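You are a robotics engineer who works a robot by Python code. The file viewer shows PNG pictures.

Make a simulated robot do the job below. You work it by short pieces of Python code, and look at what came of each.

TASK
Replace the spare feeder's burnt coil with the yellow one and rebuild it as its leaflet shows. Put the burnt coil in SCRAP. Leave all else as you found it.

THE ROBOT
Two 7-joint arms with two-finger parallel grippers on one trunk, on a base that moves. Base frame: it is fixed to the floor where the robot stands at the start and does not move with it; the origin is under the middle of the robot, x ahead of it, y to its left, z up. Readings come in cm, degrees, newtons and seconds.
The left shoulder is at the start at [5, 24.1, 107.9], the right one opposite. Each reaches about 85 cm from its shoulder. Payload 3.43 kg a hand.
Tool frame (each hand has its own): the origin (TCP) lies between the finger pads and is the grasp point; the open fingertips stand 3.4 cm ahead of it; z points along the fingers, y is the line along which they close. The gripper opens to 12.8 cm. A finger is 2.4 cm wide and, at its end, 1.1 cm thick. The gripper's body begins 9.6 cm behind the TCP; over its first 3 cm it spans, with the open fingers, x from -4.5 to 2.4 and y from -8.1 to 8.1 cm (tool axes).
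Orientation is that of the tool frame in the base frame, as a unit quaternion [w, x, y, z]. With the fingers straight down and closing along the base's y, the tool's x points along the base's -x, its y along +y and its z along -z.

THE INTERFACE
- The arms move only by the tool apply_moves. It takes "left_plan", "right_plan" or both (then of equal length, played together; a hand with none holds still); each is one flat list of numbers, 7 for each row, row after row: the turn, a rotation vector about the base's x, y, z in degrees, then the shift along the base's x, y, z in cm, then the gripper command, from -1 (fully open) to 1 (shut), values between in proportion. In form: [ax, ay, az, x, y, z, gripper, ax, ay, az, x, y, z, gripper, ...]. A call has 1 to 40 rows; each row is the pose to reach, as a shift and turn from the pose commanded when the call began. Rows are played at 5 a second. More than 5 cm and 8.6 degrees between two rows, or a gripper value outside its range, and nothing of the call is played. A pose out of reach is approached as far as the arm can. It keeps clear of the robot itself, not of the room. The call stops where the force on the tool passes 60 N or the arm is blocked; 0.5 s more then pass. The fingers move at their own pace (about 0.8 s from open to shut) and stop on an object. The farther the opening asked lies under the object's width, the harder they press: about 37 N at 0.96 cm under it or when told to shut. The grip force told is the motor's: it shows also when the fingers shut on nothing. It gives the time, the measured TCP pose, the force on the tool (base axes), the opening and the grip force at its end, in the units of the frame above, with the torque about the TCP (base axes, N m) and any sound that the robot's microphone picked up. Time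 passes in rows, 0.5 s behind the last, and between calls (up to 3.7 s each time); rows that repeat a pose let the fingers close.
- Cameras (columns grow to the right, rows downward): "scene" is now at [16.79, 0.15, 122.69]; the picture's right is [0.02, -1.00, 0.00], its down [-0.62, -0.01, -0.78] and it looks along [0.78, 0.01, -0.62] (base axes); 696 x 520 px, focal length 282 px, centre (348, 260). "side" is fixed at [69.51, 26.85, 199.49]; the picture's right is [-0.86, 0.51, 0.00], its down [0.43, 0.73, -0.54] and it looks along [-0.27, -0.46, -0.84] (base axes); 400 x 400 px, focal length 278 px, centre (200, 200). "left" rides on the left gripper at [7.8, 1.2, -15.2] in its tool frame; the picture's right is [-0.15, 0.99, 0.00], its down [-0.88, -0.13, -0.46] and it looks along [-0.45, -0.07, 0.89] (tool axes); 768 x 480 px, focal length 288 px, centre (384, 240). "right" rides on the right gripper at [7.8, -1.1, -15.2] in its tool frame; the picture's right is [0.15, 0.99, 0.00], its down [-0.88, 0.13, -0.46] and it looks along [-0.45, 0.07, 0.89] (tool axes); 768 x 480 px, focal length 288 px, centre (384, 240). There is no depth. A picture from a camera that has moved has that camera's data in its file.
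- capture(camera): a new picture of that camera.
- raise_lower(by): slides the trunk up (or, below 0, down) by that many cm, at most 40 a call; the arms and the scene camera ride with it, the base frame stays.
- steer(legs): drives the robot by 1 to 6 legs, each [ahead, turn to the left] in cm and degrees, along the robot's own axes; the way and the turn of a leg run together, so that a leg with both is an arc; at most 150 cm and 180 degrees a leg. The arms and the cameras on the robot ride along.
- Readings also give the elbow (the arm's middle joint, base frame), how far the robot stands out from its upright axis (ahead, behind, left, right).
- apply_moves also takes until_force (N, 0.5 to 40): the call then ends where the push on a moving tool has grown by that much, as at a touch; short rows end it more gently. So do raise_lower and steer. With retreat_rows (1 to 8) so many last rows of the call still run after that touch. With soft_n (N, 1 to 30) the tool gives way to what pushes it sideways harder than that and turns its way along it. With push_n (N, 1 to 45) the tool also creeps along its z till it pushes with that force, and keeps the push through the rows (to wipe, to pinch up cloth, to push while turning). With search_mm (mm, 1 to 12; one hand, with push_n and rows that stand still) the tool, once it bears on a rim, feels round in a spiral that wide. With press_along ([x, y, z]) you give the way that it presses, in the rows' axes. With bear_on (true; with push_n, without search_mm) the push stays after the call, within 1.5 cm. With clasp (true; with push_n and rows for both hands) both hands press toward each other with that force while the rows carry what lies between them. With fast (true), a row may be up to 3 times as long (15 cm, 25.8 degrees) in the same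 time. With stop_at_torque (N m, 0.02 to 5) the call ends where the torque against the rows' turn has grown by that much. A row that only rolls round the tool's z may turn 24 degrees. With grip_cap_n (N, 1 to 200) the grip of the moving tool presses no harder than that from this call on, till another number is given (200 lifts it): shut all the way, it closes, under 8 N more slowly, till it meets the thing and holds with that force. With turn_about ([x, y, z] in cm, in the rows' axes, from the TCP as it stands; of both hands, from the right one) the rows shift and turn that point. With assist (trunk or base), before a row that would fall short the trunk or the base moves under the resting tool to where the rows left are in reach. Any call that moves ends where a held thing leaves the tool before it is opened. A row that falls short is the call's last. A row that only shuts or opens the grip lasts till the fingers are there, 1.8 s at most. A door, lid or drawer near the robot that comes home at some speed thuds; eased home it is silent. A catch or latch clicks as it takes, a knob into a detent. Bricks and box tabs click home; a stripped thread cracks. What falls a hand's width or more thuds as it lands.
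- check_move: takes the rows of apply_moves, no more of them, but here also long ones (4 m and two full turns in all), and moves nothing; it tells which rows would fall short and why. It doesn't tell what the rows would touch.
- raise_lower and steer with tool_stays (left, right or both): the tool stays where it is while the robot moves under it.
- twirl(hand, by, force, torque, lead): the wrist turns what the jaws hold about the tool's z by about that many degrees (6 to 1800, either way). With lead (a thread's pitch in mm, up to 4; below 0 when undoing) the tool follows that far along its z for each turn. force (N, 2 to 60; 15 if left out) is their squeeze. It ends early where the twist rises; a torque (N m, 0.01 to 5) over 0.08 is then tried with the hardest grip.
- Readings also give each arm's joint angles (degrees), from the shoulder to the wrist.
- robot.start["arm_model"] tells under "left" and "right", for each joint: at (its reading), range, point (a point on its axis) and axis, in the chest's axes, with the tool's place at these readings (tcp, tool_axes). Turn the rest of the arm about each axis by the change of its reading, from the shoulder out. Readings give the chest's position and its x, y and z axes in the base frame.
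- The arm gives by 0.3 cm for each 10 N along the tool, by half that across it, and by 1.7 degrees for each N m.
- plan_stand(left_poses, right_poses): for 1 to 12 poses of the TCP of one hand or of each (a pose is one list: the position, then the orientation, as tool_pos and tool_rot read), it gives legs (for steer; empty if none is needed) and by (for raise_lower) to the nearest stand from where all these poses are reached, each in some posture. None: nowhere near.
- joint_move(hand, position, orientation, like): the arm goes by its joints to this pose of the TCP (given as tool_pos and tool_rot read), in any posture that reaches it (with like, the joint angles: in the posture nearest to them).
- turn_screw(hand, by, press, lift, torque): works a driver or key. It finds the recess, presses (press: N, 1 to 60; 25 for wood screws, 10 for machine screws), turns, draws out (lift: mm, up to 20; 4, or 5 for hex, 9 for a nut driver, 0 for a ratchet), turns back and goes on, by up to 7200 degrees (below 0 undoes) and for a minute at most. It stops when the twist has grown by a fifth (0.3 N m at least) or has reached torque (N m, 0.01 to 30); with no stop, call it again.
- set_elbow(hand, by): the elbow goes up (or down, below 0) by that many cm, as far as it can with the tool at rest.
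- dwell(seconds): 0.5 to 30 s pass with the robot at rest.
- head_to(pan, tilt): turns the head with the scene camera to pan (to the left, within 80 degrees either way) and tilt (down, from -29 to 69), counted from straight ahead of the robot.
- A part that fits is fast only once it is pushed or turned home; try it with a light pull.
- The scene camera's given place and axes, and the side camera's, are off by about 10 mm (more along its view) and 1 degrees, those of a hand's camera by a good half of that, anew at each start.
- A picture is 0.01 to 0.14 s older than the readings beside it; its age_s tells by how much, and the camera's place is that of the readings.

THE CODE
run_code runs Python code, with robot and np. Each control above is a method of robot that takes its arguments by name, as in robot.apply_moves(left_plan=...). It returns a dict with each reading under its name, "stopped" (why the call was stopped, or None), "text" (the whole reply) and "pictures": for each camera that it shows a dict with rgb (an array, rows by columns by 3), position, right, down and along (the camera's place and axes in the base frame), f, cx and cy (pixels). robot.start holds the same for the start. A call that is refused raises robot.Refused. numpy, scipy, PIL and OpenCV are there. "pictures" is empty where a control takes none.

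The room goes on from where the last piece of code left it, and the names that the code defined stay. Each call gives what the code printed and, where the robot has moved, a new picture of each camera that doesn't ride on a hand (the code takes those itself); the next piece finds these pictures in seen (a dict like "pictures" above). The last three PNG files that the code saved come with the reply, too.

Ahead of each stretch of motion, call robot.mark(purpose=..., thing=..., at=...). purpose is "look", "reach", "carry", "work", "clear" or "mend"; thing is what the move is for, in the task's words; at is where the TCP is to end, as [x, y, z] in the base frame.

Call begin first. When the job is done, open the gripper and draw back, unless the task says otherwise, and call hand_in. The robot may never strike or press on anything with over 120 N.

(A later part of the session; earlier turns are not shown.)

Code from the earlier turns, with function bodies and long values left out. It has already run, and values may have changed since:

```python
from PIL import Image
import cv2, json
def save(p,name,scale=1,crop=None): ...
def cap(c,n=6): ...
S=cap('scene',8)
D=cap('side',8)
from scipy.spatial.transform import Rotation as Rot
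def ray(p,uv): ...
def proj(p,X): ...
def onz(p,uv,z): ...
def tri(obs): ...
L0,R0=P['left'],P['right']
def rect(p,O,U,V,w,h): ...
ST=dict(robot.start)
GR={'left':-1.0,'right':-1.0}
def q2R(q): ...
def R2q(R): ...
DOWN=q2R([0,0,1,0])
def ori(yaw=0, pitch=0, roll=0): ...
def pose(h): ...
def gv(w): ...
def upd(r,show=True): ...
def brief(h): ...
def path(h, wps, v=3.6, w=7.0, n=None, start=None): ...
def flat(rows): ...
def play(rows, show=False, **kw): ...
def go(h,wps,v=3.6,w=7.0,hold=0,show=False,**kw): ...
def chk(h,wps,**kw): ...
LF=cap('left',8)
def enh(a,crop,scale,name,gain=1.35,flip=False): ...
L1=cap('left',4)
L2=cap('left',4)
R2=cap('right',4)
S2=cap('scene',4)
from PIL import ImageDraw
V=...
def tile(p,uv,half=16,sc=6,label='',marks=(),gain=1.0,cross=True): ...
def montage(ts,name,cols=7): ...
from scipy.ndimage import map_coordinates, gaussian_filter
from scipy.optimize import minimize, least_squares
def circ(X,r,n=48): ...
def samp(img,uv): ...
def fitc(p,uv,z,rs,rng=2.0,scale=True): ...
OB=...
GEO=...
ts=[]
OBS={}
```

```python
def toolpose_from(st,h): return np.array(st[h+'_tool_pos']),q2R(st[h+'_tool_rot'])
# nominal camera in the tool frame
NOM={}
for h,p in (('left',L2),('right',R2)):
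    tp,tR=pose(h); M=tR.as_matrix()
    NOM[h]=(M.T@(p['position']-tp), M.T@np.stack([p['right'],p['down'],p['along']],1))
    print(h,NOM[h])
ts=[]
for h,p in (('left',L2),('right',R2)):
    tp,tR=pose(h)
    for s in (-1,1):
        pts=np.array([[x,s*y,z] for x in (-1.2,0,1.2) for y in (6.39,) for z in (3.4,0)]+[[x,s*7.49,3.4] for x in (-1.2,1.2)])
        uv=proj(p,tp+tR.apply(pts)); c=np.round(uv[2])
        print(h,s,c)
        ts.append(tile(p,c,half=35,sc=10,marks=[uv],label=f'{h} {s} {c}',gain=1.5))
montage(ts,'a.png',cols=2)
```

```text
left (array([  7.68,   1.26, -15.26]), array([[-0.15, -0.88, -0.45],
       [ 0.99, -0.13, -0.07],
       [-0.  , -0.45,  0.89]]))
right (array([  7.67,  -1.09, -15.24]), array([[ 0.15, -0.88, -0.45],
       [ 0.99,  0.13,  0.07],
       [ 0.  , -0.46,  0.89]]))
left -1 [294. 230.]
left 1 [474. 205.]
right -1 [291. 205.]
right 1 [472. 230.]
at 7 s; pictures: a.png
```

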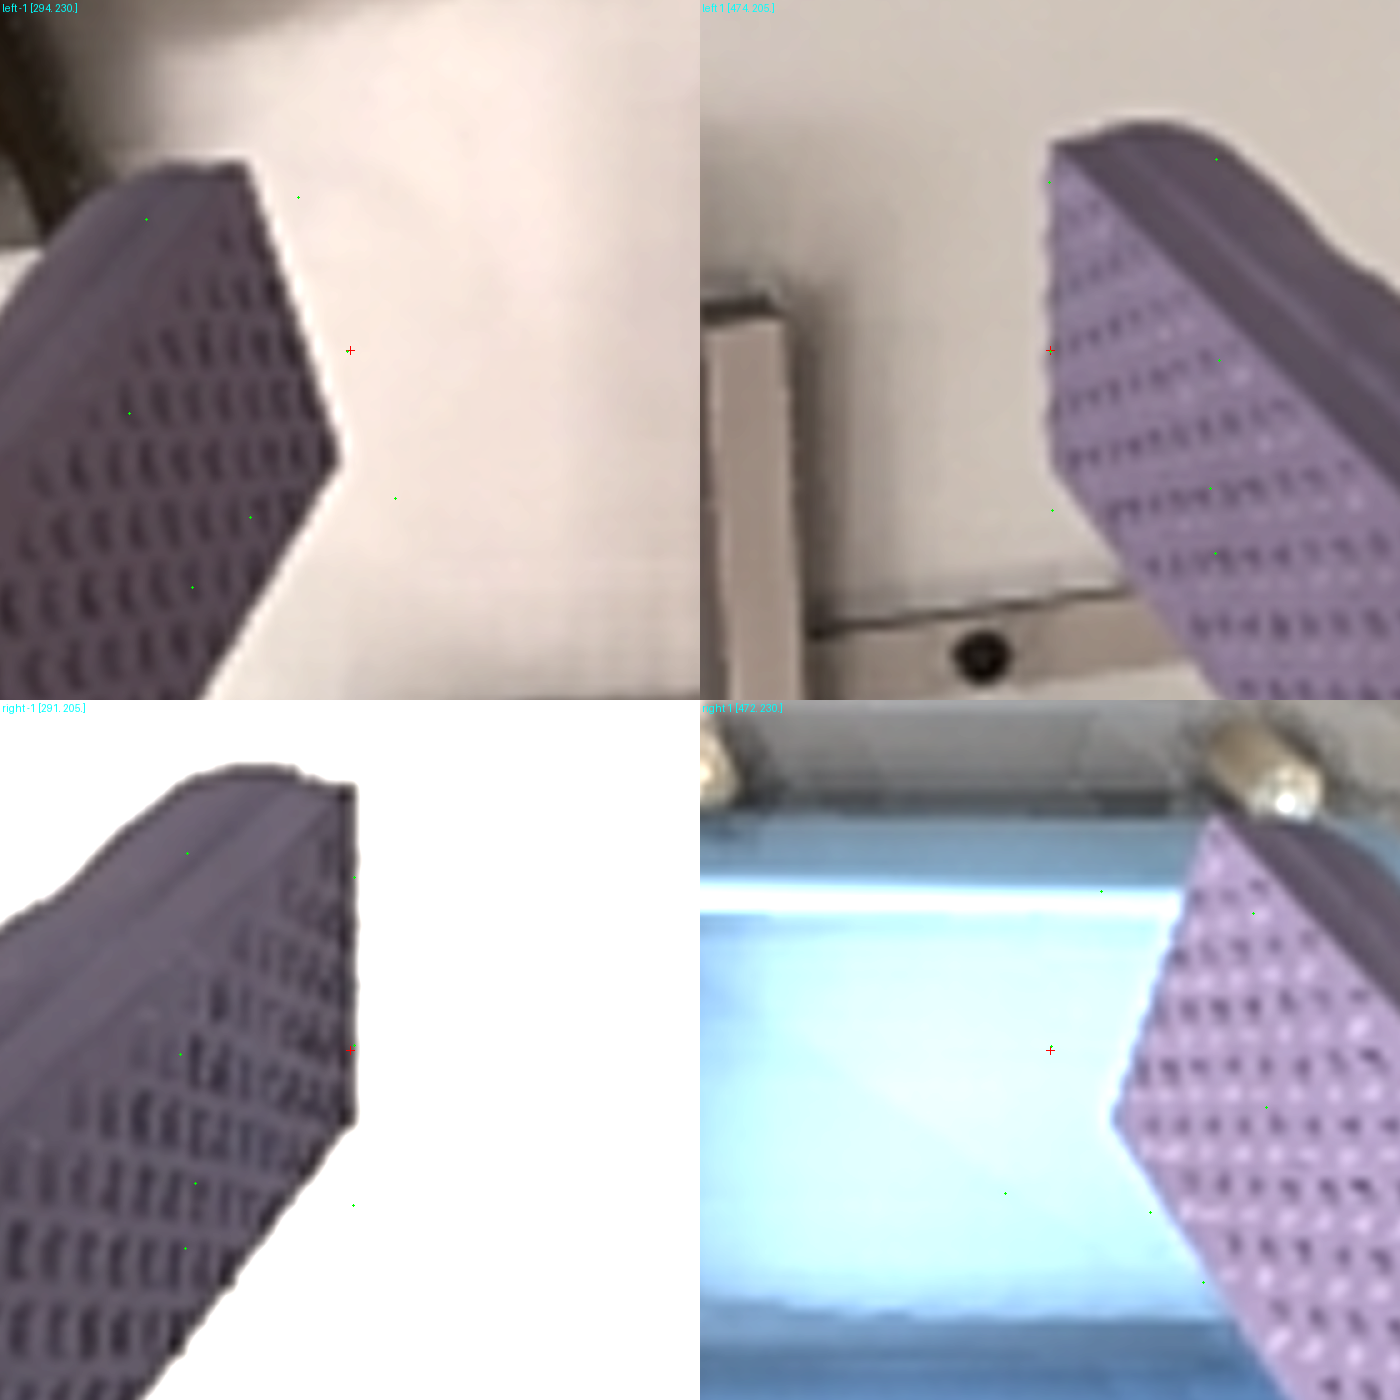

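```python
for k in [('BL','R0'),('H2','R2')]: OBS.pop(k,None)
FING={'left':[((1.2,-6.39,3.4),(283.7,211.2)),((-1.2,-6.39,3.4),(293.2,241.3)),((1.2,6.39,3.4),(474.1,184.3)),((-1.2,6.39,3.4),(474.1,216.8))],
'right':[((1.2,-6.4,3.4),(291.6,178.5)),((-1.2,-6.4,3.4),(291.6,212.1)),((1.2,6.4,3.4),(488.3,206.2)),((-1.2,6.4,3.4),(478.2,236.7))]}
def orth(M):
    u,s,vt=np.linalg.svd(M); return u@vt
NOMT={'left':(np.array([7.77,1.17,-15.25]),orth(NOM['left'][1])),'right':(np.array([7.77,-1.13,-15.22]),orth(NOM['right'][1]))}
CAMS=['scene','side','left','right']
DEL={c:np.zeros(6) for c in CAMS}; VD={}
def corr(p,d,e=None):
    M=orth(np.stack([p['right'],p['down'],p['along']],1)); o=np.array(p['position'])+M@d[:3]; M=M@Rot.from_rotvec(d[3:],degrees=True).as_matrix()
    if e is not None: o=o+e[:3]; M=Rot.from_rotvec(e[3:],degrees=True).as_matrix()@M
    q=dict(p); q.update(position=o,right=M[:,0],down=M[:,1],along=M[:,2]); return q
def toolcam(h,d=None):
    o,M=NOMT[h]; return corr(dict(position=o,right=M[:,0],down=M[:,1],along=M[:,2],f=287.6,cx=384.,cy=240.),DEL[h] if d is None else d)
def CV(v): return corr(V[v][0],DEL[V[v][1]],VD.get(v))
PT={}
EXTRA=[]   # functions of the points giving more residuals
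def BA(verbose=True):
    fs=sorted({f for f,v in OBS}); vs=sorted({v for f,v in OBS})
    for f in fs:
        if f not in PT:
            ob=[(CV(v),uv) for (g,v),uv in OBS.items() if g==f]
            PT[f]=tri(ob)[0] if len(ob)>1 else onz(*ob[0],88)
    x0=np.r_[np.concatenate([DEL[c] for c in CAMS]),np.concatenate([VD.get(v,np.zeros(6)) for v in vs]),np.concatenate([PT[f] for f in fs])]
    def un(x):
        return {c:x[6*i:6*i+6] for i,c in enumerate(CAMS)},{v:x[24+6*i:30+6*i] for i,v in enumerate(vs)},{f:x[24+6*len(vs)+3*i:27+6*len(vs)+3*i] for i,f in enumerate(fs)}
    def res(x):
        d,e,X=un(x); cv={v:corr(V[v][0],d[V[v][1]],e[v]) for v in vs}
        r=[(proj(cv[v],X[f])-uv)/.3 for (f,v),uv in OBS.items()]
        for h in FING:
            tc=toolcam(h,d[h]); r+=[(proj(tc,a)-b)/.7 for a,b in FING[h]]
        r+=[d[c]/(np.array([1,1,1.5,1,1,1])*(1 if c in('scene','side') else .6)) for c in CAMS]
        r+=[e[v]/np.array([.06]*3+[.08]*3) for v in vs]
        r+=[np.atleast_1d(g(X)) for g in EXTRA]
        return np.concatenate(r)
    s=least_squares(res,x0,loss='soft_l1',f_scale=2)
    d,e,X=un(s.x); DEL.update(d);VD.update(e);PT.update(X)
    sd=un(np.sqrt(np.diag(np.linalg.inv(s.jac.T@s.jac))))
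    if verbose:
        print('cost',s.cost,len(s.fun))
        for c in CAMS: print(c,DEL[c],sd[0][c])
        for f in fs: print(f,PT[f],sd[2][f])
        for (f,v),uv in OBS.items():
            r=proj(CV(v),PT[f])-uv
            if np.abs(r).max()>.7: print(' big',f,v,r)
        for h in FING: print(h,np.array([proj(toolcam(h),a)-b for a,b in FING[h]]).ravel())
        print({v:np.round(VD[v],2).tolist() for v in vs})
BA()
for a,b in [('FL','FR'),('BL','BR'),('FL','BL'),('FR','BR')]:
    d=PT[a]-PT[b]; print(a,b,np.linalg.norm(d),np.degrees(np.arctan2(d[1],d[0])))
```

```text
cost 16.14022318249201 202
scene [ 0.26  0.32 -0.02 -0.16  0.1  -1.47] [0.12 0.17 0.09 0.28 0.18 0.19]
side [-0.29 -0.09 -0.53  0.17  0.22  0.7 ] [0.73 0.64 0.35 0.32 0.35 0.25]
left [ 0.14  0.21  0.57 -0.21  0.39  0.02] [0.09 0.1  0.07 0.27 0.23 0.12]
right [-0.49  0.52  1.1  -0.1   0.33  0.15] [0.09 0.1  0.07 0.26 0.24 0.14]
BL [54.05  2.05 92.49] [0.09 0.08 0.12]
BR [ 56.45 -16.18  92.51] [0.11 0.09 0.14]
CB [ 56.04 -39.83  86.04] [0.19 0.2  0.27]
CG [ 44.89 -41.6   85.84] [0.15 0.16 0.26]
CR [ 53.19 -44.36  90.02] [0.17 0.18 0.26]
FL [43.73  0.67 92.53] [0.07 0.07 0.09]
FR [ 46.17 -17.58  92.51] [0.09 0.08 0.13]
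H1 [59.   30.5  85.05] [0.16 0.11 0.25]
H2 [58.22 36.46 85.06] [0.18 0.14 0.28]
SB [ 65.23 -28.45  86.  ] [0.17 0.14 0.22]
W [47.81  8.51 85.39] [0.1  0.09 0.14]
left [-0.31 -0.37  0.4   0.63 -0.14 -0.72 -0.04  0.58]
right [ 0.33 -0.97  0.21  0.72  0.04 -0.57 -0.58  1.09]
{'D': [0.0, -0.0, 0.0, -0.0, -0.0, -0.0], 'L0': [-0.01, 0.04, 0.01, 0.0, 0.01, 0.03], 'L1': [0.06, -0.01, -0.06, 0.02, -0.01, -0.04], 'L2': [-0.04, -0.01, 0.04, -0.0, 0.0, 0.0], 'R0': [0.01, 0.0, 0.01, 0.0, -0.02, -0.0], 'R2': [-0.02, -0.01, 0.0, -0.0, 0.03, 0.01], 'S0': [-0.0, -0.01, -0.0, -0.01, -0.0, 0.01], 'S2': [0.0, 0.0, -0.0, 0.0, 0.0, -0.01]}
FL FR 18.405909569261105 97.61346688146403
BL BR 18.392516763507906 97.48540198267129
FL BL 10.417670917254373 -172.34769721320626
FR BR 10.376499335160473 -172.27333001141068
at 7 s; pictures: none, as the robot has not moved
```

```python
YAW=7.6
def setframe():
    global C,RF,YAW
    C=np.mean([PT[k] for k in('FL','FR','BL','BR')],0); C[2]=0
    d=(PT['FL']-PT['FR'])+(PT['BL']-PT['BR']); e=(PT['BL']-PT['FL'])+(PT['BR']-PT['FR'])
    YAW=(np.degrees(np.arctan2(-d[0],d[1]))*3+np.degrees(np.arctan2(e[1],e[0])))/4
    RF=Rot.from_euler('z',YAW,degrees=True); print(C,YAW)
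setframe()
def W(*a):
    a=np.array(a[0] if len(a)==1 else a,float); return C+RF.apply(a)
def Fd(X): return RF.inv().apply(np.array(X)-C)
def ortho(p,z,cx=0,cy=0,hx=8,hy=12,sc=30,grid=1,gain=1.0,label='',marks=()):
    # up = +x of the feeder, left = +y
    xs=cx+hx-(np.arange(int(2*hx*sc))+.5)/sc; ys=cy+hy-(np.arange(int(2*hy*sc))+.5)/sc
    Y,X=np.meshgrid(ys,xs); Q=W(np.stack([X,Y,0*X+z],-1).reshape(-1,3))
    uv=(proj(p,Q).reshape(X.shape+(2,))-.5).astype(np.float32)
    a=cv2.remap(p['rgb'],uv[...,0],uv[...,1],cv2.INTER_CUBIC)
    im=Image.fromarray(np.clip(a*float(gain),0,255).astype(np.uint8));d=ImageDraw.Draw(im)
    if grid:
        for x in np.arange(np.ceil(cx-hx),cx+hx,grid):
            d.text((1,(cx+hx-x)*sc-5),f'{x:g}',fill=(255,255,0))
            for y in np.arange(np.ceil(cy-hy),cy+hy,grid):
                u,v=(cy+hy-y)*sc,(cx+hx-x)*sc; d.ellipse([u-1,v-1,u+1,v+1],fill=(255,0,0))
        for y in np.arange(np.ceil(cy-hy),cy+hy,grid): d.text(((cy+hy-y)*sc-5,1),f'{y:g}',fill=(255,255,0))
    for m in marks:
        for q in np.atleast_2d(m):
            u,v=(cy+hy-q[1])*sc,(cx+hx-q[0])*sc; d.ellipse([u-1,v-1,u+1,v+1],fill=(0,255,0))
    d.text((20,14),label+f' z={z}',fill=(0,255,255)); return im
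montage([ortho(CV(v),91.3,label=v) for v in('S2','R2','L2','L1')],'a.png',2)
montage([ortho(CV(v),94.5,label=v) for v in('S2','R2','L2','L1')],'b.png',2)
```

```text
[50.1  -7.76  0.  ] 7.584446531472523
at 7 s; pictures: a.png, b.png
```

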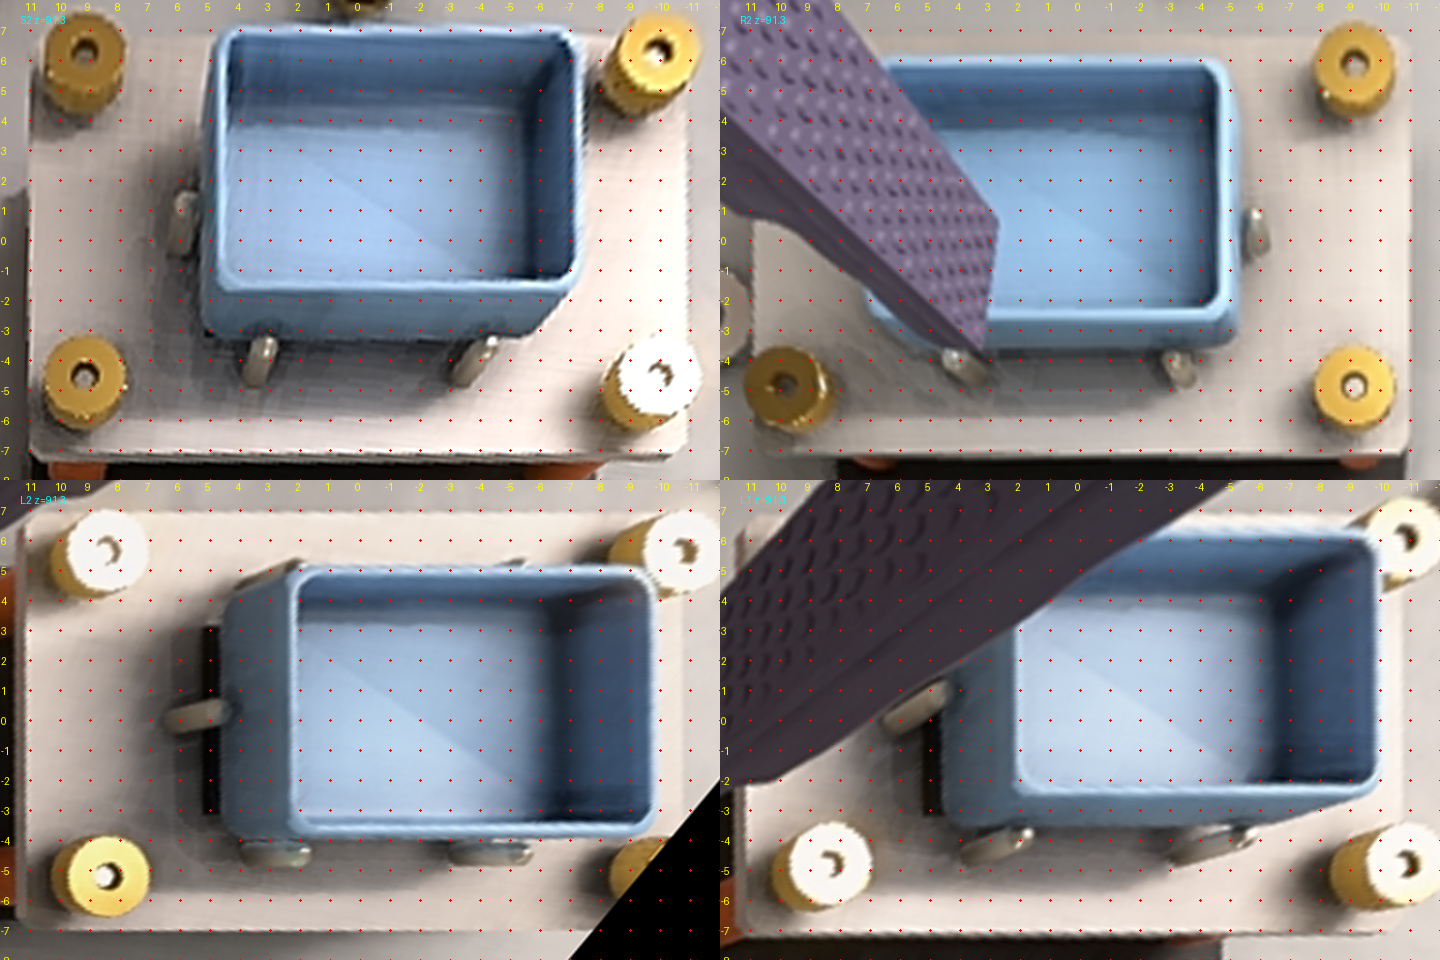

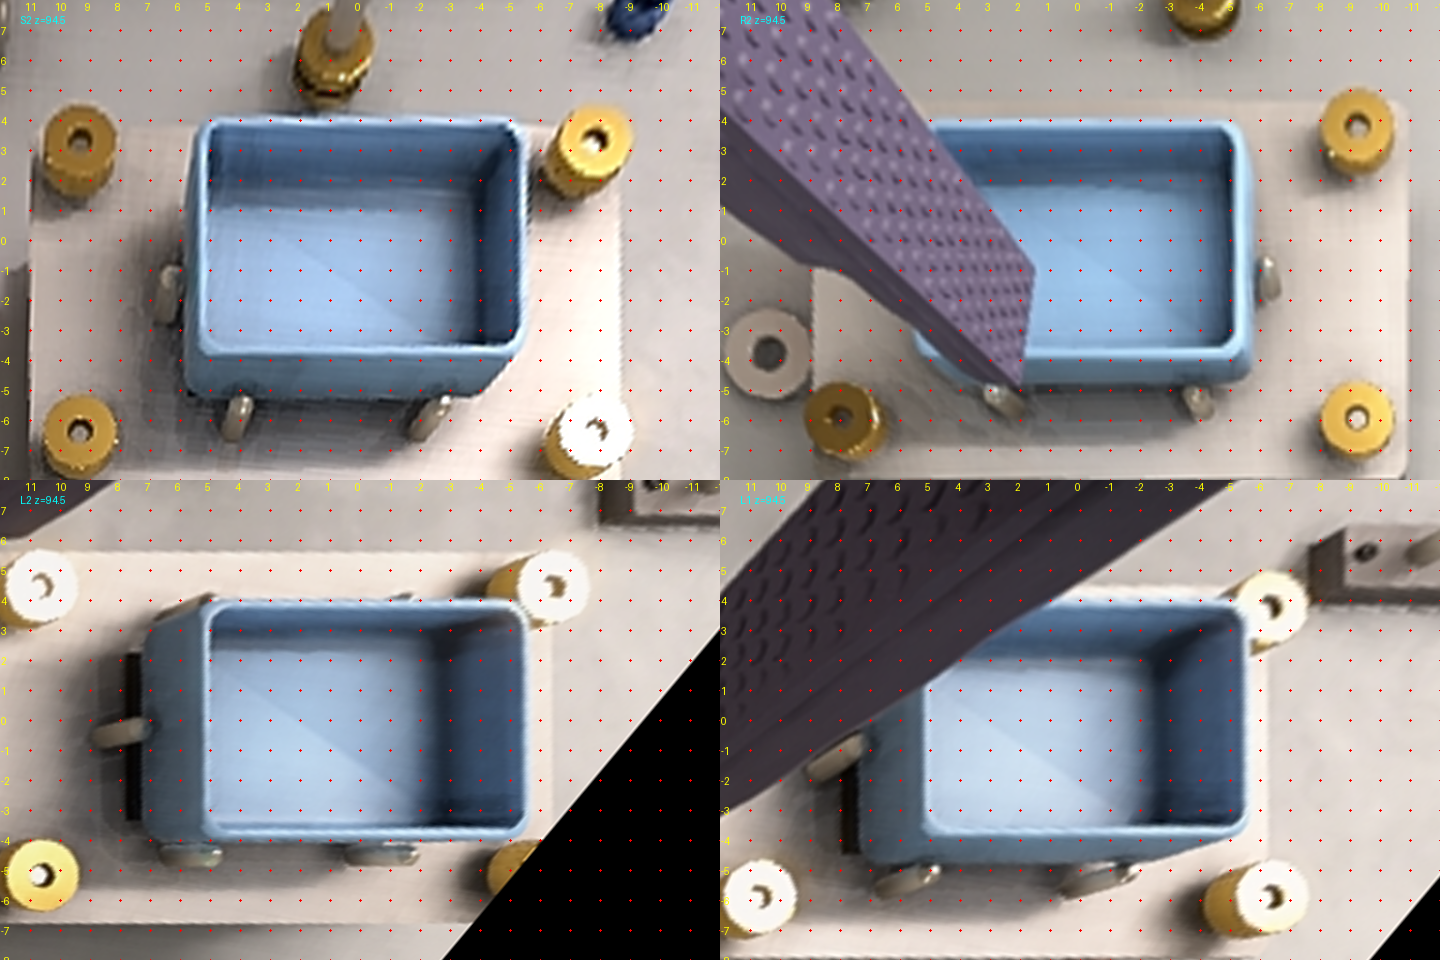

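```python
def campose(h,p):
    o,M=NOMT[h]; Mb=orth(np.stack([p['right'],p['down'],p['along']],1)); R=Mb@M.T
    return np.array(p['position'])-R@o,Rot.from_matrix(R)
CMD={}
def sync(h):
    p=robot.capture(camera=h)['pictures'][h]; a,Ra=campose(h,p); b,Rb=pose(h)
    CMD[h]=((a+b)/2,Rot.concatenate([Ra,Rb]).mean())
sync('left');sync('right')
def rep(h):
    p,R=pose(h); e=(R*DOWN.inv()).as_euler('ZXY',degrees=True)
    print(h,'feeder-frame',Fd(p),'cmd',Fd(CMD[h][0]),'yaw,roll,pitch',np.array([e[0]-YAW,e[1],-e[2]]),'F',ST[h+'_force'],'T',ST[h+'_ft_torque'],'open',ST[h+'_opening'],'grip',ST[h+'_grip_force'],'j',ST[h+'_joint angles'])
KNOWN=('clock','left_','right_','left joints','right joints','trunk travel','robot x','stands out','chest ','head pan')
def extra(r):
    for l in r['text'].split('\n'):
        if not l.startswith(KNOWN): print('  >',l)
def mv(plans,hold=0,v=3.6,w=7.0,**kw):
    # plans: hand -> waypoints (pos,R,grip)
    rows={h:path(h,wp,v,w,start=CMD[h]) for h,wp in plans.items()}
    return rowsplay(rows,hold,**kw)
def rowsplay(rows,hold=0,**kw):
    N=max(len(r) for r in rows.values())+hold
    r=upd(robot.apply_moves(**{h+'_plan':flat(x+[x[-1]]*(N-len(x))) for h,x in rows.items()},**kw),False)
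    for h,x in rows.items():
        GR[h]=x[-1][6]
        if r['stopped'] or 'push_n' in kw or 'soft_n' in kw: sync(h)
        else: CMD[h]=(CMD[h][0]+np.array(x[-1][3:6]),Rot.from_rotvec(x[-1][:3],degrees=True)*CMD[h][1])
        rep(h)
    extra(r); return r
def chk(h,wps,**kw): print(robot.check_move(**{h+'_plan':flat(path(h,wps,start=CMD[h],**kw))})['text'])
def O(yaw): return ori(YAW+yaw)
def view(name,c,n=4):
    p=cap(c,n); V[name]=(p,c); return p
chk('right',[(W(0,0,100.5),O(-90),gv(9.6))])
robot.mark(purpose='reach',thing="spare feeder's tray",at=list(W(0,0,96)))
mv({'right':[(W(0,0,100.5),O(-90),gv(9.6))]})
view('R3','right'); save(V['R3'][0],'r.png',2)
print(Fd(campose('right',V['R3'][0])[0]))
```

```text
every row is in reach
right feeder-frame [  0.02  -0.   100.54] cmd [  0.    0.  100.5] yaw,roll,pitch [-89.88  -0.26   0.23] F [0.4, 1.1, 0.9] T [0.01, -0.01, 0.0] open 9.99 grip 0.0 j [126.7, 24.7, -104.9, 100.2, -57.1, 86.8, -27.7]
[ -0.04  -0.08 100.41]
at 10 s; pictures: scene, side, r.png
```

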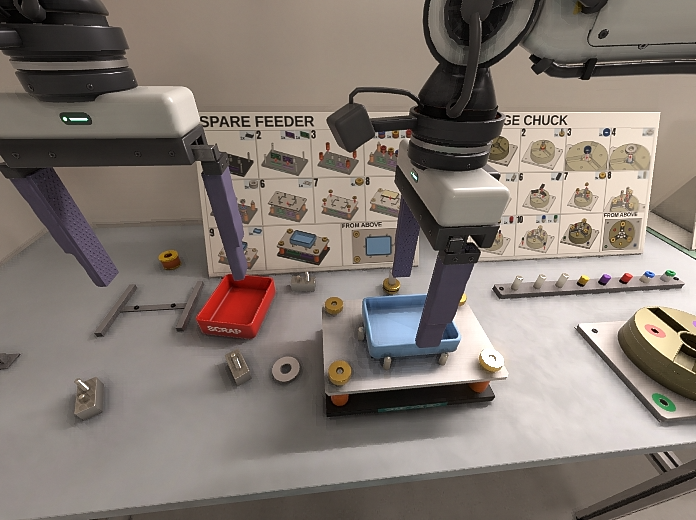

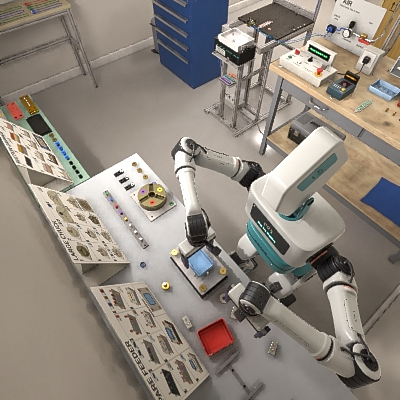

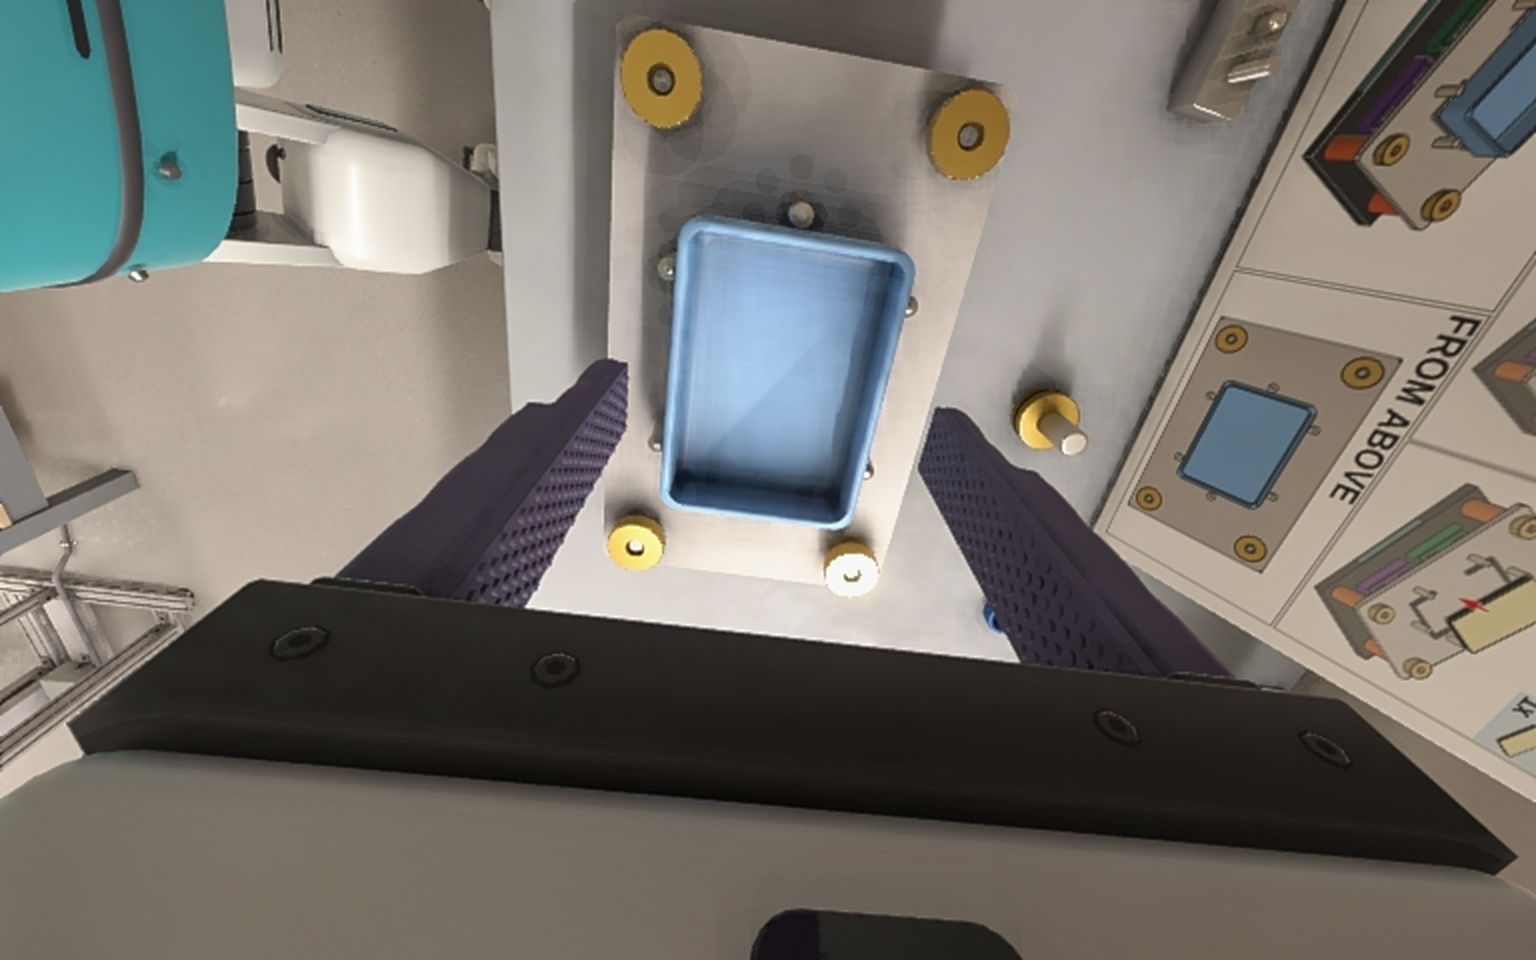

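```python
for k in('FL','FR','BL','BR'): GEO[k]=(92.5,[1.3,.4])
GEO.update(W=(85.4,[1.93,.73]),H1=(85.05,[.4]),H2=(85.05,[.4]),SB=(86,[.42]),CG=(85.85,[1.15,.39]),CR=(90,[1.17,.37]),CB=(86,[.4]))
def addobs(v,fs,rng=2.5,name='a.png',half=26,sc=4):
    p=CV(v);ts=[]
    for f in fs:
        uv=proj(p,PT[f]); z,rs=GEO[f]; x=fitc(p,uv,PT[f][2],rs,rng=rng,scale=False); OBS[(f,v)]=x[:2]
        print(v,f,'pred err',x[:2]-uv)
        X=onz(p,x[:2],PT[f][2]); ts.append(tile(p,x[:2],half=half,sc=sc,label=f'{f} {v}',marks=[proj(p,circ(X,r,20)) for r in rs]))
    montage(ts,name,cols=6)
addobs('R3',['FL','FR','BL','BR'])
BA();setframe()
ortho(CV('R3'),94.6,sc=50,label='R3').save('b.png')
print(robot.dwell.__doc__ if hasattr(robot.dwell,'__doc__') else '')
```

```text
R3 FL pred err [-0.89  2.26]
R3 FR pred err [-1.34  0.24]
R3 BL pred err [-2.26  1.86]
R3 BR pred err [-1.26  0.42]
cost 17.982576542033687 216
scene [ 0.24  0.3  -0.03 -0.28  0.2  -1.53] [0.11 0.15 0.08 0.23 0.15 0.16]
side [-0.37 -0.06 -0.59  0.22  0.29  0.78] [0.73 0.63 0.31 0.31 0.34 0.24]
left [ 0.19  0.26  0.59 -0.04  0.24  0.03] [0.07 0.08 0.07 0.22 0.17 0.11]
right [-0.44  0.57  1.07  0.05  0.21  0.14] [0.08 0.07 0.07 0.19 0.18 0.12]
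BL [54.02  1.99 92.43] [0.06 0.05 0.1 ]
BR [ 56.39 -16.25  92.5 ] [0.07 0.07 0.11]
CB [ 55.93 -39.9   86.08] [0.16 0.18 0.23]
CG [ 44.78 -41.66  85.91] [0.11 0.14 0.21]
CR [ 53.09 -44.41  90.08] [0.13 0.16 0.21]
FL [43.69  0.61 92.49] [0.05 0.05 0.08]
FR [ 46.08 -17.62  92.54] [0.06 0.06 0.1 ]
H1 [59.01 30.46 84.88] [0.13 0.1  0.2 ]
H2 [58.23 36.43 84.88] [0.15 0.13 0.23]
SB [ 65.14 -28.54  86.  ] [0.11 0.11 0.17]
W [47.77  8.45 85.32] [0.07 0.06 0.12]
left [-0.35 -0.28  0.39  0.76 -0.08 -0.79  0.11  0.6 ]
right [ 0.45 -0.84  0.34  0.77 -0.24 -0.52 -0.78  1.13]
{'D': [0.0, -0.0, 0.0, -0.0, -0.0, -0.0], 'L0': [-0.02, 0.03, 0.02, -0.01, 0.01, 0.02], 'L1': [0.05, -0.01, -0.06, 0.02, -0.01, -0.03], 'L2': [-0.03, -0.02, 0.01, -0.0, 0.01, 0.0], 'R0': [0.01, 0.0, 0.01, 0.0, -0.01, -0.0], 'R2': [-0.03, -0.02, -0.02, -0.01, 0.03, -0.01], 'R3': [0.02, 0.03, 0.04, 0.01, -0.01, 0.03], 'S0': [-0.01, -0.0, 0.01, -0.01, -0.01, 0.02], 'S2': [0.01, 0.0, -0.01, 0.0, 0.01, -0.01]}
[50.05 -7.82  0.  ] 7.4747977710273075
None
at 10 s; pictures: a.png, b.png
```

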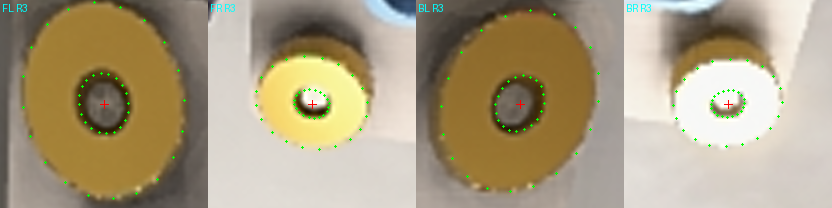

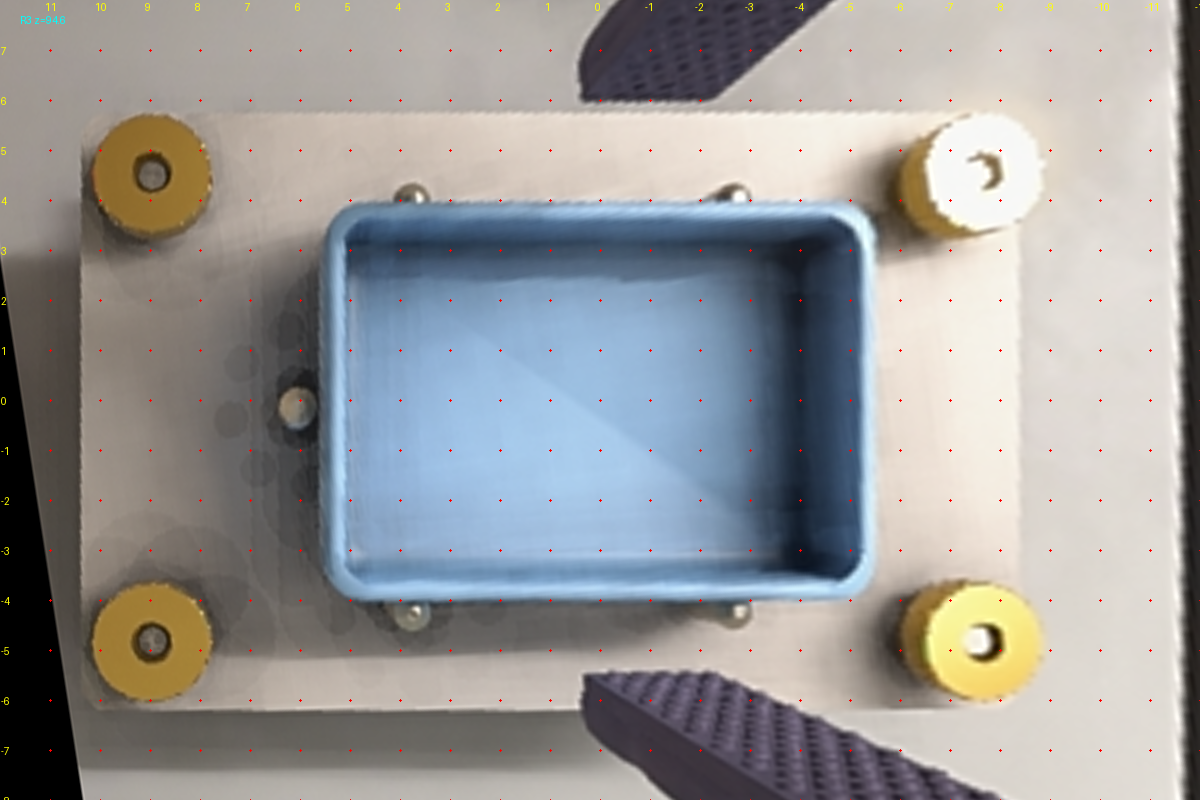

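```python
robot.mark(purpose='reach',thing="spare feeder's tray",at=list(W(0,0,96)))
mv({'right':[(W(0,0,96),O(-90),None)]},v=2.5)
def grip(h,g,hold=0,**kw): return rowsplay({h:[[0,0,0,0,0,0,g]]},hold,**kw)
grip('right',1,hold=1,grip_cap_n=18)
TRAY_G=CMD['right']
view('R4','right'); save(V['R4'][0],'r.png',2)
```

```text
right feeder-frame [ 0.09 -0.01 96.01] cmd [ 0.  0. 96.] yaw,roll,pitch [-89.77  -0.26   0.23] F [-0.5, 0.1, 0.1] T [-0.01, -0.01, 0.01] open 9.61 grip 0.1 j [122.8, 25.1, -107.2, 104.0, -61.6, 81.8, -25.5]
right feeder-frame [ 0.06 -0.05 96.  ] cmd [ 0.  0. 96.] yaw,roll,pitch [-89.77  -0.06  -0.25] F [0.8, 0.5, 0.8] T [0.01, -0.02, 0.0] open 7.97 grip 17.9 j [122.7, 25.6, -107.1, 104.3, -61.7, 81.6, -25.6]
at 13 s; pictures: scene, side, r.png
```

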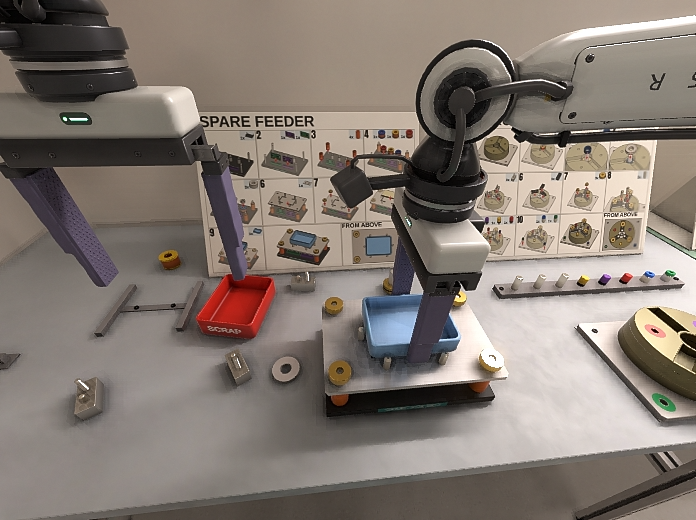

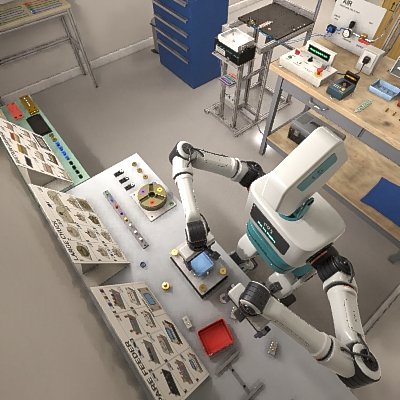

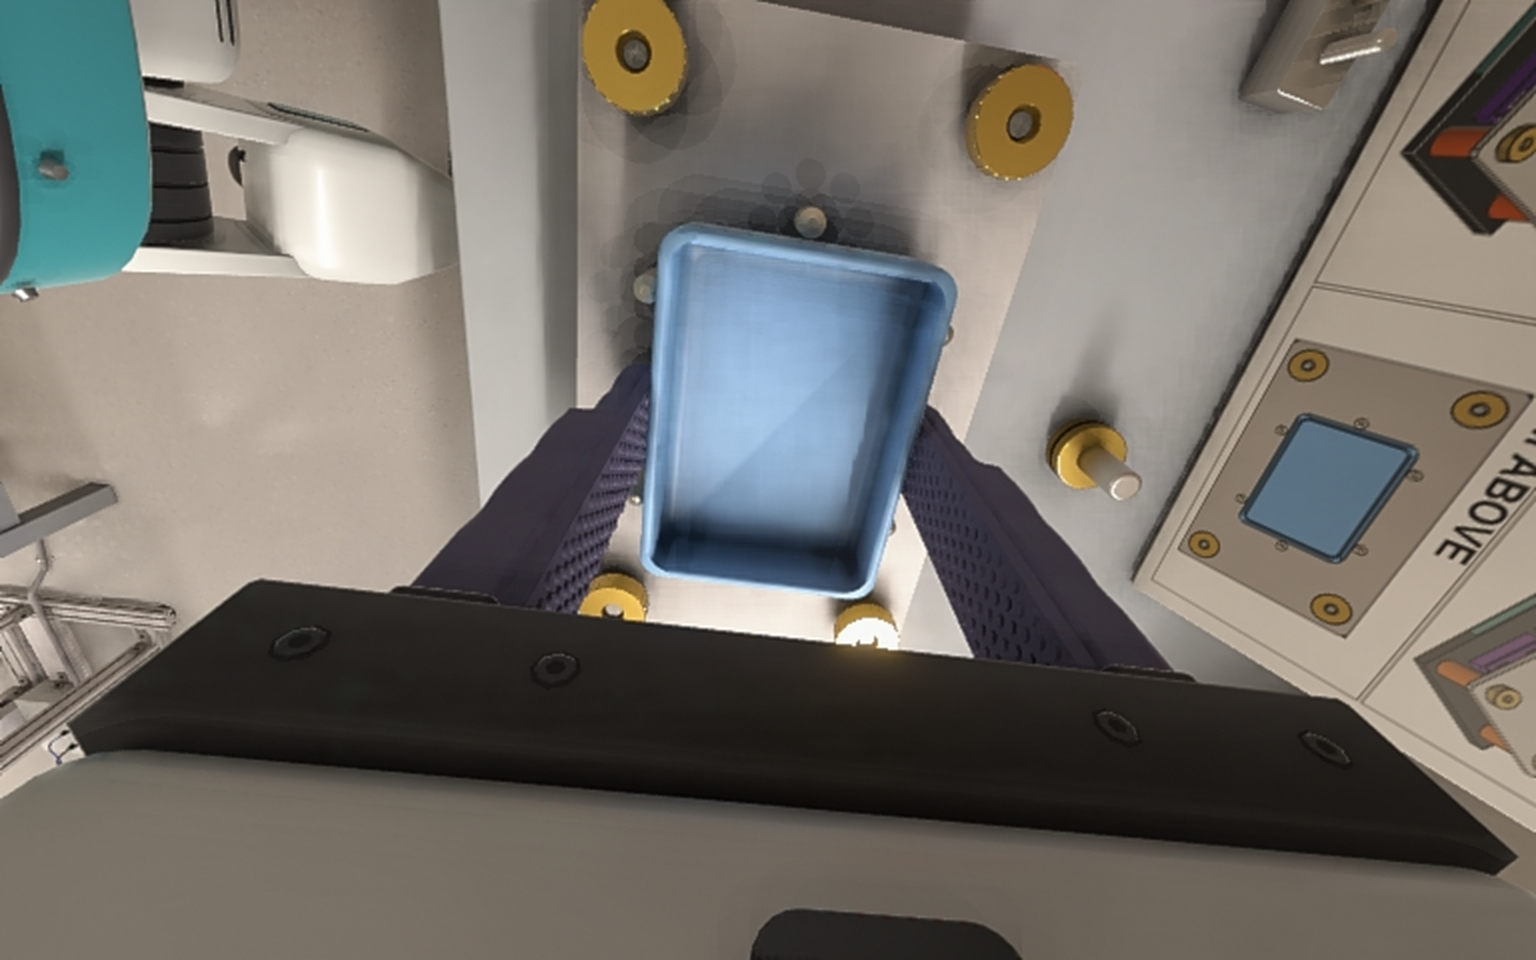

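```python
TP=(3,-20.5)
robot.mark(purpose='carry',thing="spare feeder's tray",at=list(W(*TP,88.8)))
mv({'right':[(W(0,0,98.3),None,None),(W(0.5,-4,99.5),None,None),(W(2.5,-17,99),None,None),(W(*TP,95),None,None),(W(*TP,89.8),None,None)]})
def down(h,d,f=4,step=.25,**kw):
    n=int(np.ceil(d/step)); return rowsplay({h:[[0,0,0,0,0,-d*(i+1)/n,GR[h]] for i in range(n)]},until_force=f,**kw)
down('right',1.8,f=4)
view('S3','scene'); save(V['S3'][0],'s.png',4,(270,230,620,440))
```

```text
right feeder-frame [  3.2  -20.47  89.75] cmd [  3.  -20.5  89.8] yaw,roll,pitch [-89.77  -0.06  -0.25] F [0.5, -0.5, -0.6] T [-0.02, 0.02, -0.02] open 7.97 grip 18.3 j [117.0, 52.1, -116.1, 101.7, -74.6, 82.7, -52.9]
right feeder-frame [  3.05 -20.38  88.64] cmd [  3.05 -20.45  88.61] yaw,roll,pitch [-89.77  -0.06  -0.25] F [0.0, -0.3, 0.1] T [-0.01, 0.02, 0.02] open 7.97 grip 17.9 j [115.7, 52.3, -116.4, 102.1, -75.6, 81.6, -52.6]
  > stopped in row 8 (right hand): the force on the tool changed by as much as was asked; the commanded pose now lies on the row's line, as far along as the tool got
at 17 s; pictures: scene, side, s.png
```

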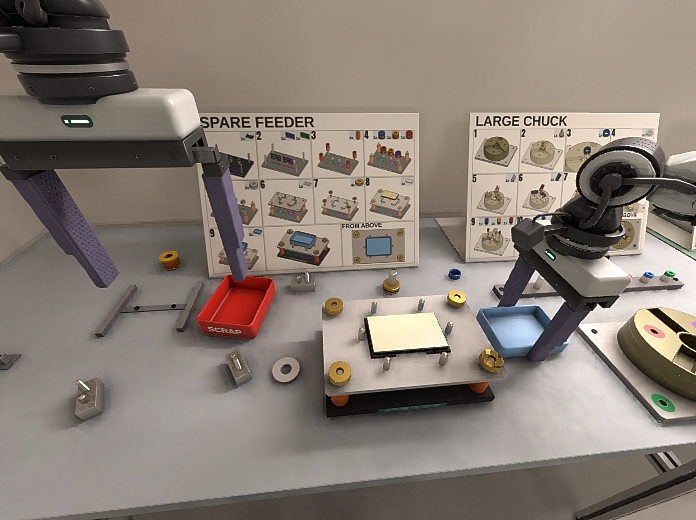

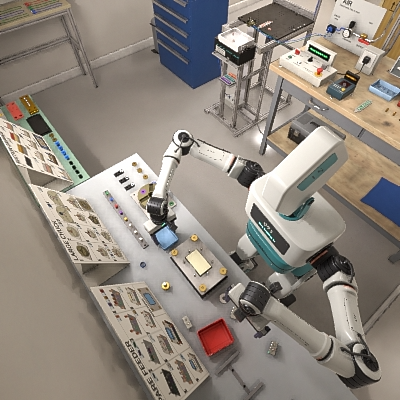

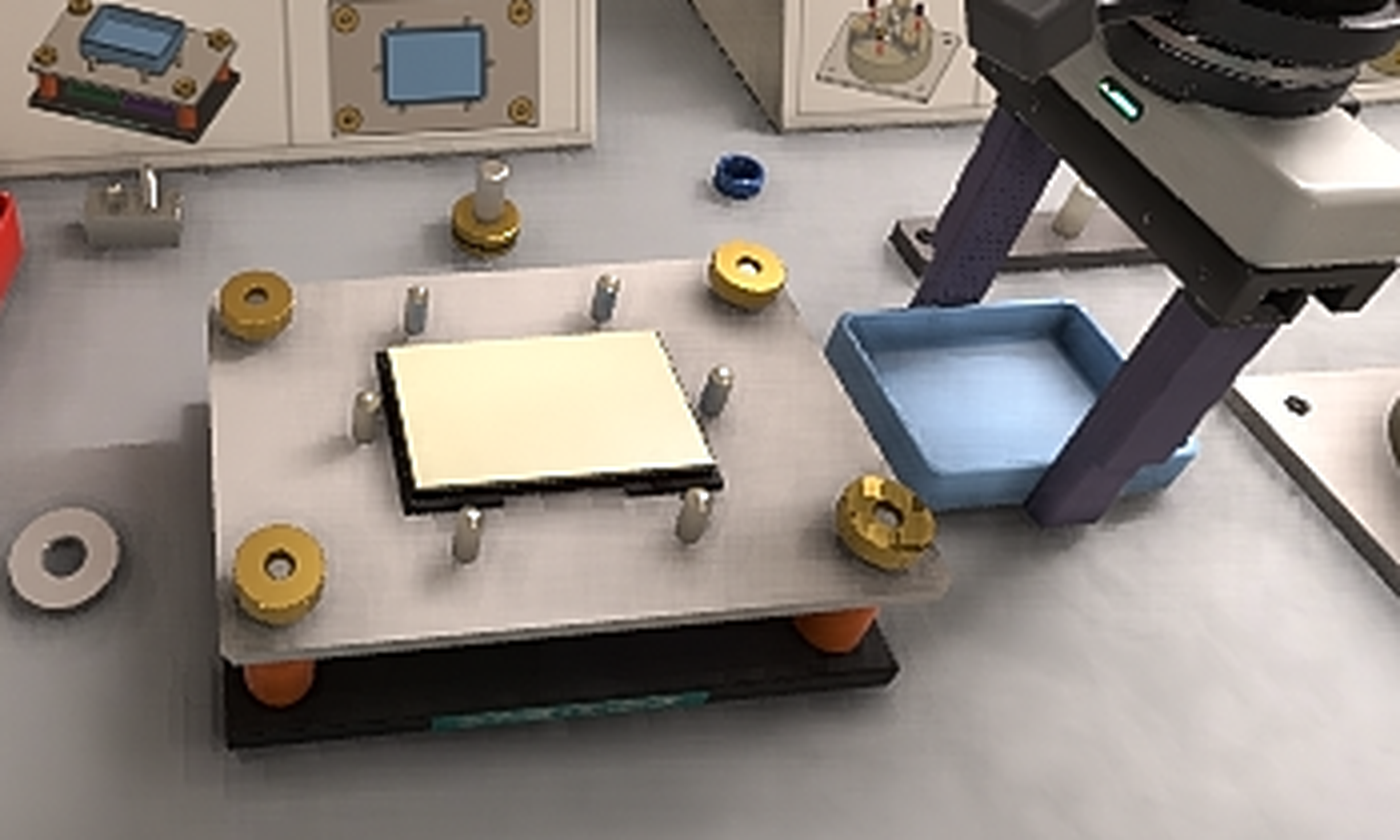

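```python
z=CMD['right'][0][2]; CMD['right']=(W(*TP,z),O(-90)); TRAY_P=CMD['right']
def rowsplay(rows,hold=0,**kw):
    N=max(len(r) for r in rows.values())+hold
    r=upd(robot.apply_moves(**{h+'_plan':flat(x+[x[-1]]*(N-len(x))) for h,x in rows.items()},**kw),False)
    for h,x in rows.items():
        GR[h]=x[-1][6]; p0,R0=CMD[h]
        if r['stopped'] or 'push_n' in kw or 'soft_n' in kw:
            sync(h); d=np.array(x[-1][3:6])
            if r['stopped'] and "row's line" in r['text'] and kw.get('retreat_rows') is None and np.linalg.norm(x[-1][:3])<1e-6 and np.linalg.norm(d)>0 and np.linalg.norm(np.cross(x[0][3:6],d))<1e-6:
                d/=np.linalg.norm(d); CMD[h]=(p0+d*((CMD[h][0]-p0)@d),R0)
        else: CMD[h]=(p0+np.array(x[-1][3:6]),Rot.from_rotvec(x[-1][:3],degrees=True)*R0)
        rep(h)
    extra(r); return r
view('L3','left')
addobs('L3',['FL','BL','BR','W','H1','SB']); addobs('S3',['FL','BL','BR','W','H1','H2','CG','CR','CB'],name='c.png'); addobs('R4',['FL','BL'])
BA(False); print(DEL); setframe()
montage([ortho(CV(v),z,label=v,hx=6,hy=8,sc=45) for z in (91.35,92.1) for v in('S3','L3')],'b.png',2)
```

```text
L3 FL pred err [0.36 0.13]
L3 BL pred err [0.16 0.29]
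L3 BR pred err [1.02 0.34]
L3 W pred err [0.2  0.26]
L3 H1 pred err [-0.02  0.23]
L3 SB pred err [ 0.21 -0.21]
S3 FL pred err [ 0.2  -0.09]
S3 BL pred err [-0.09  0.23]
S3 BR pred err [ 0.   -0.16]
S3 W pred err [-0.05 -0.13]
S3 H1 pred err [-0.12  0.01]
S3 H2 pred err [ 0.08 -0.11]
S3 CG pred err [ 0.24 -0.02]
S3 CR pred err [ 0.02 -0.26]
S3 CB pred err [-0.27 -0.3 ]
R4 FL pred err [-1.69  2.32]
R4 BL pred err [-3.4   3.18]
{'scene': array([ 0.2 ,  0.28, -0.04, -0.35,  0.3 , -1.53]), 'side': array([-0.43,  0.02, -0.6 ,  0.28,  0.34,  0.83]), 'left': array([0.22, 0.29, 0.61, 0.04, 0.14, 0.06]), 'right': array([-0.42,  0.61,  1.04,  0.16,  0.17,  0.15])}
[50.02 -7.85  0.  ] 7.4054186845851975
at 17 s; pictures: c.png, a.png, b.png
```

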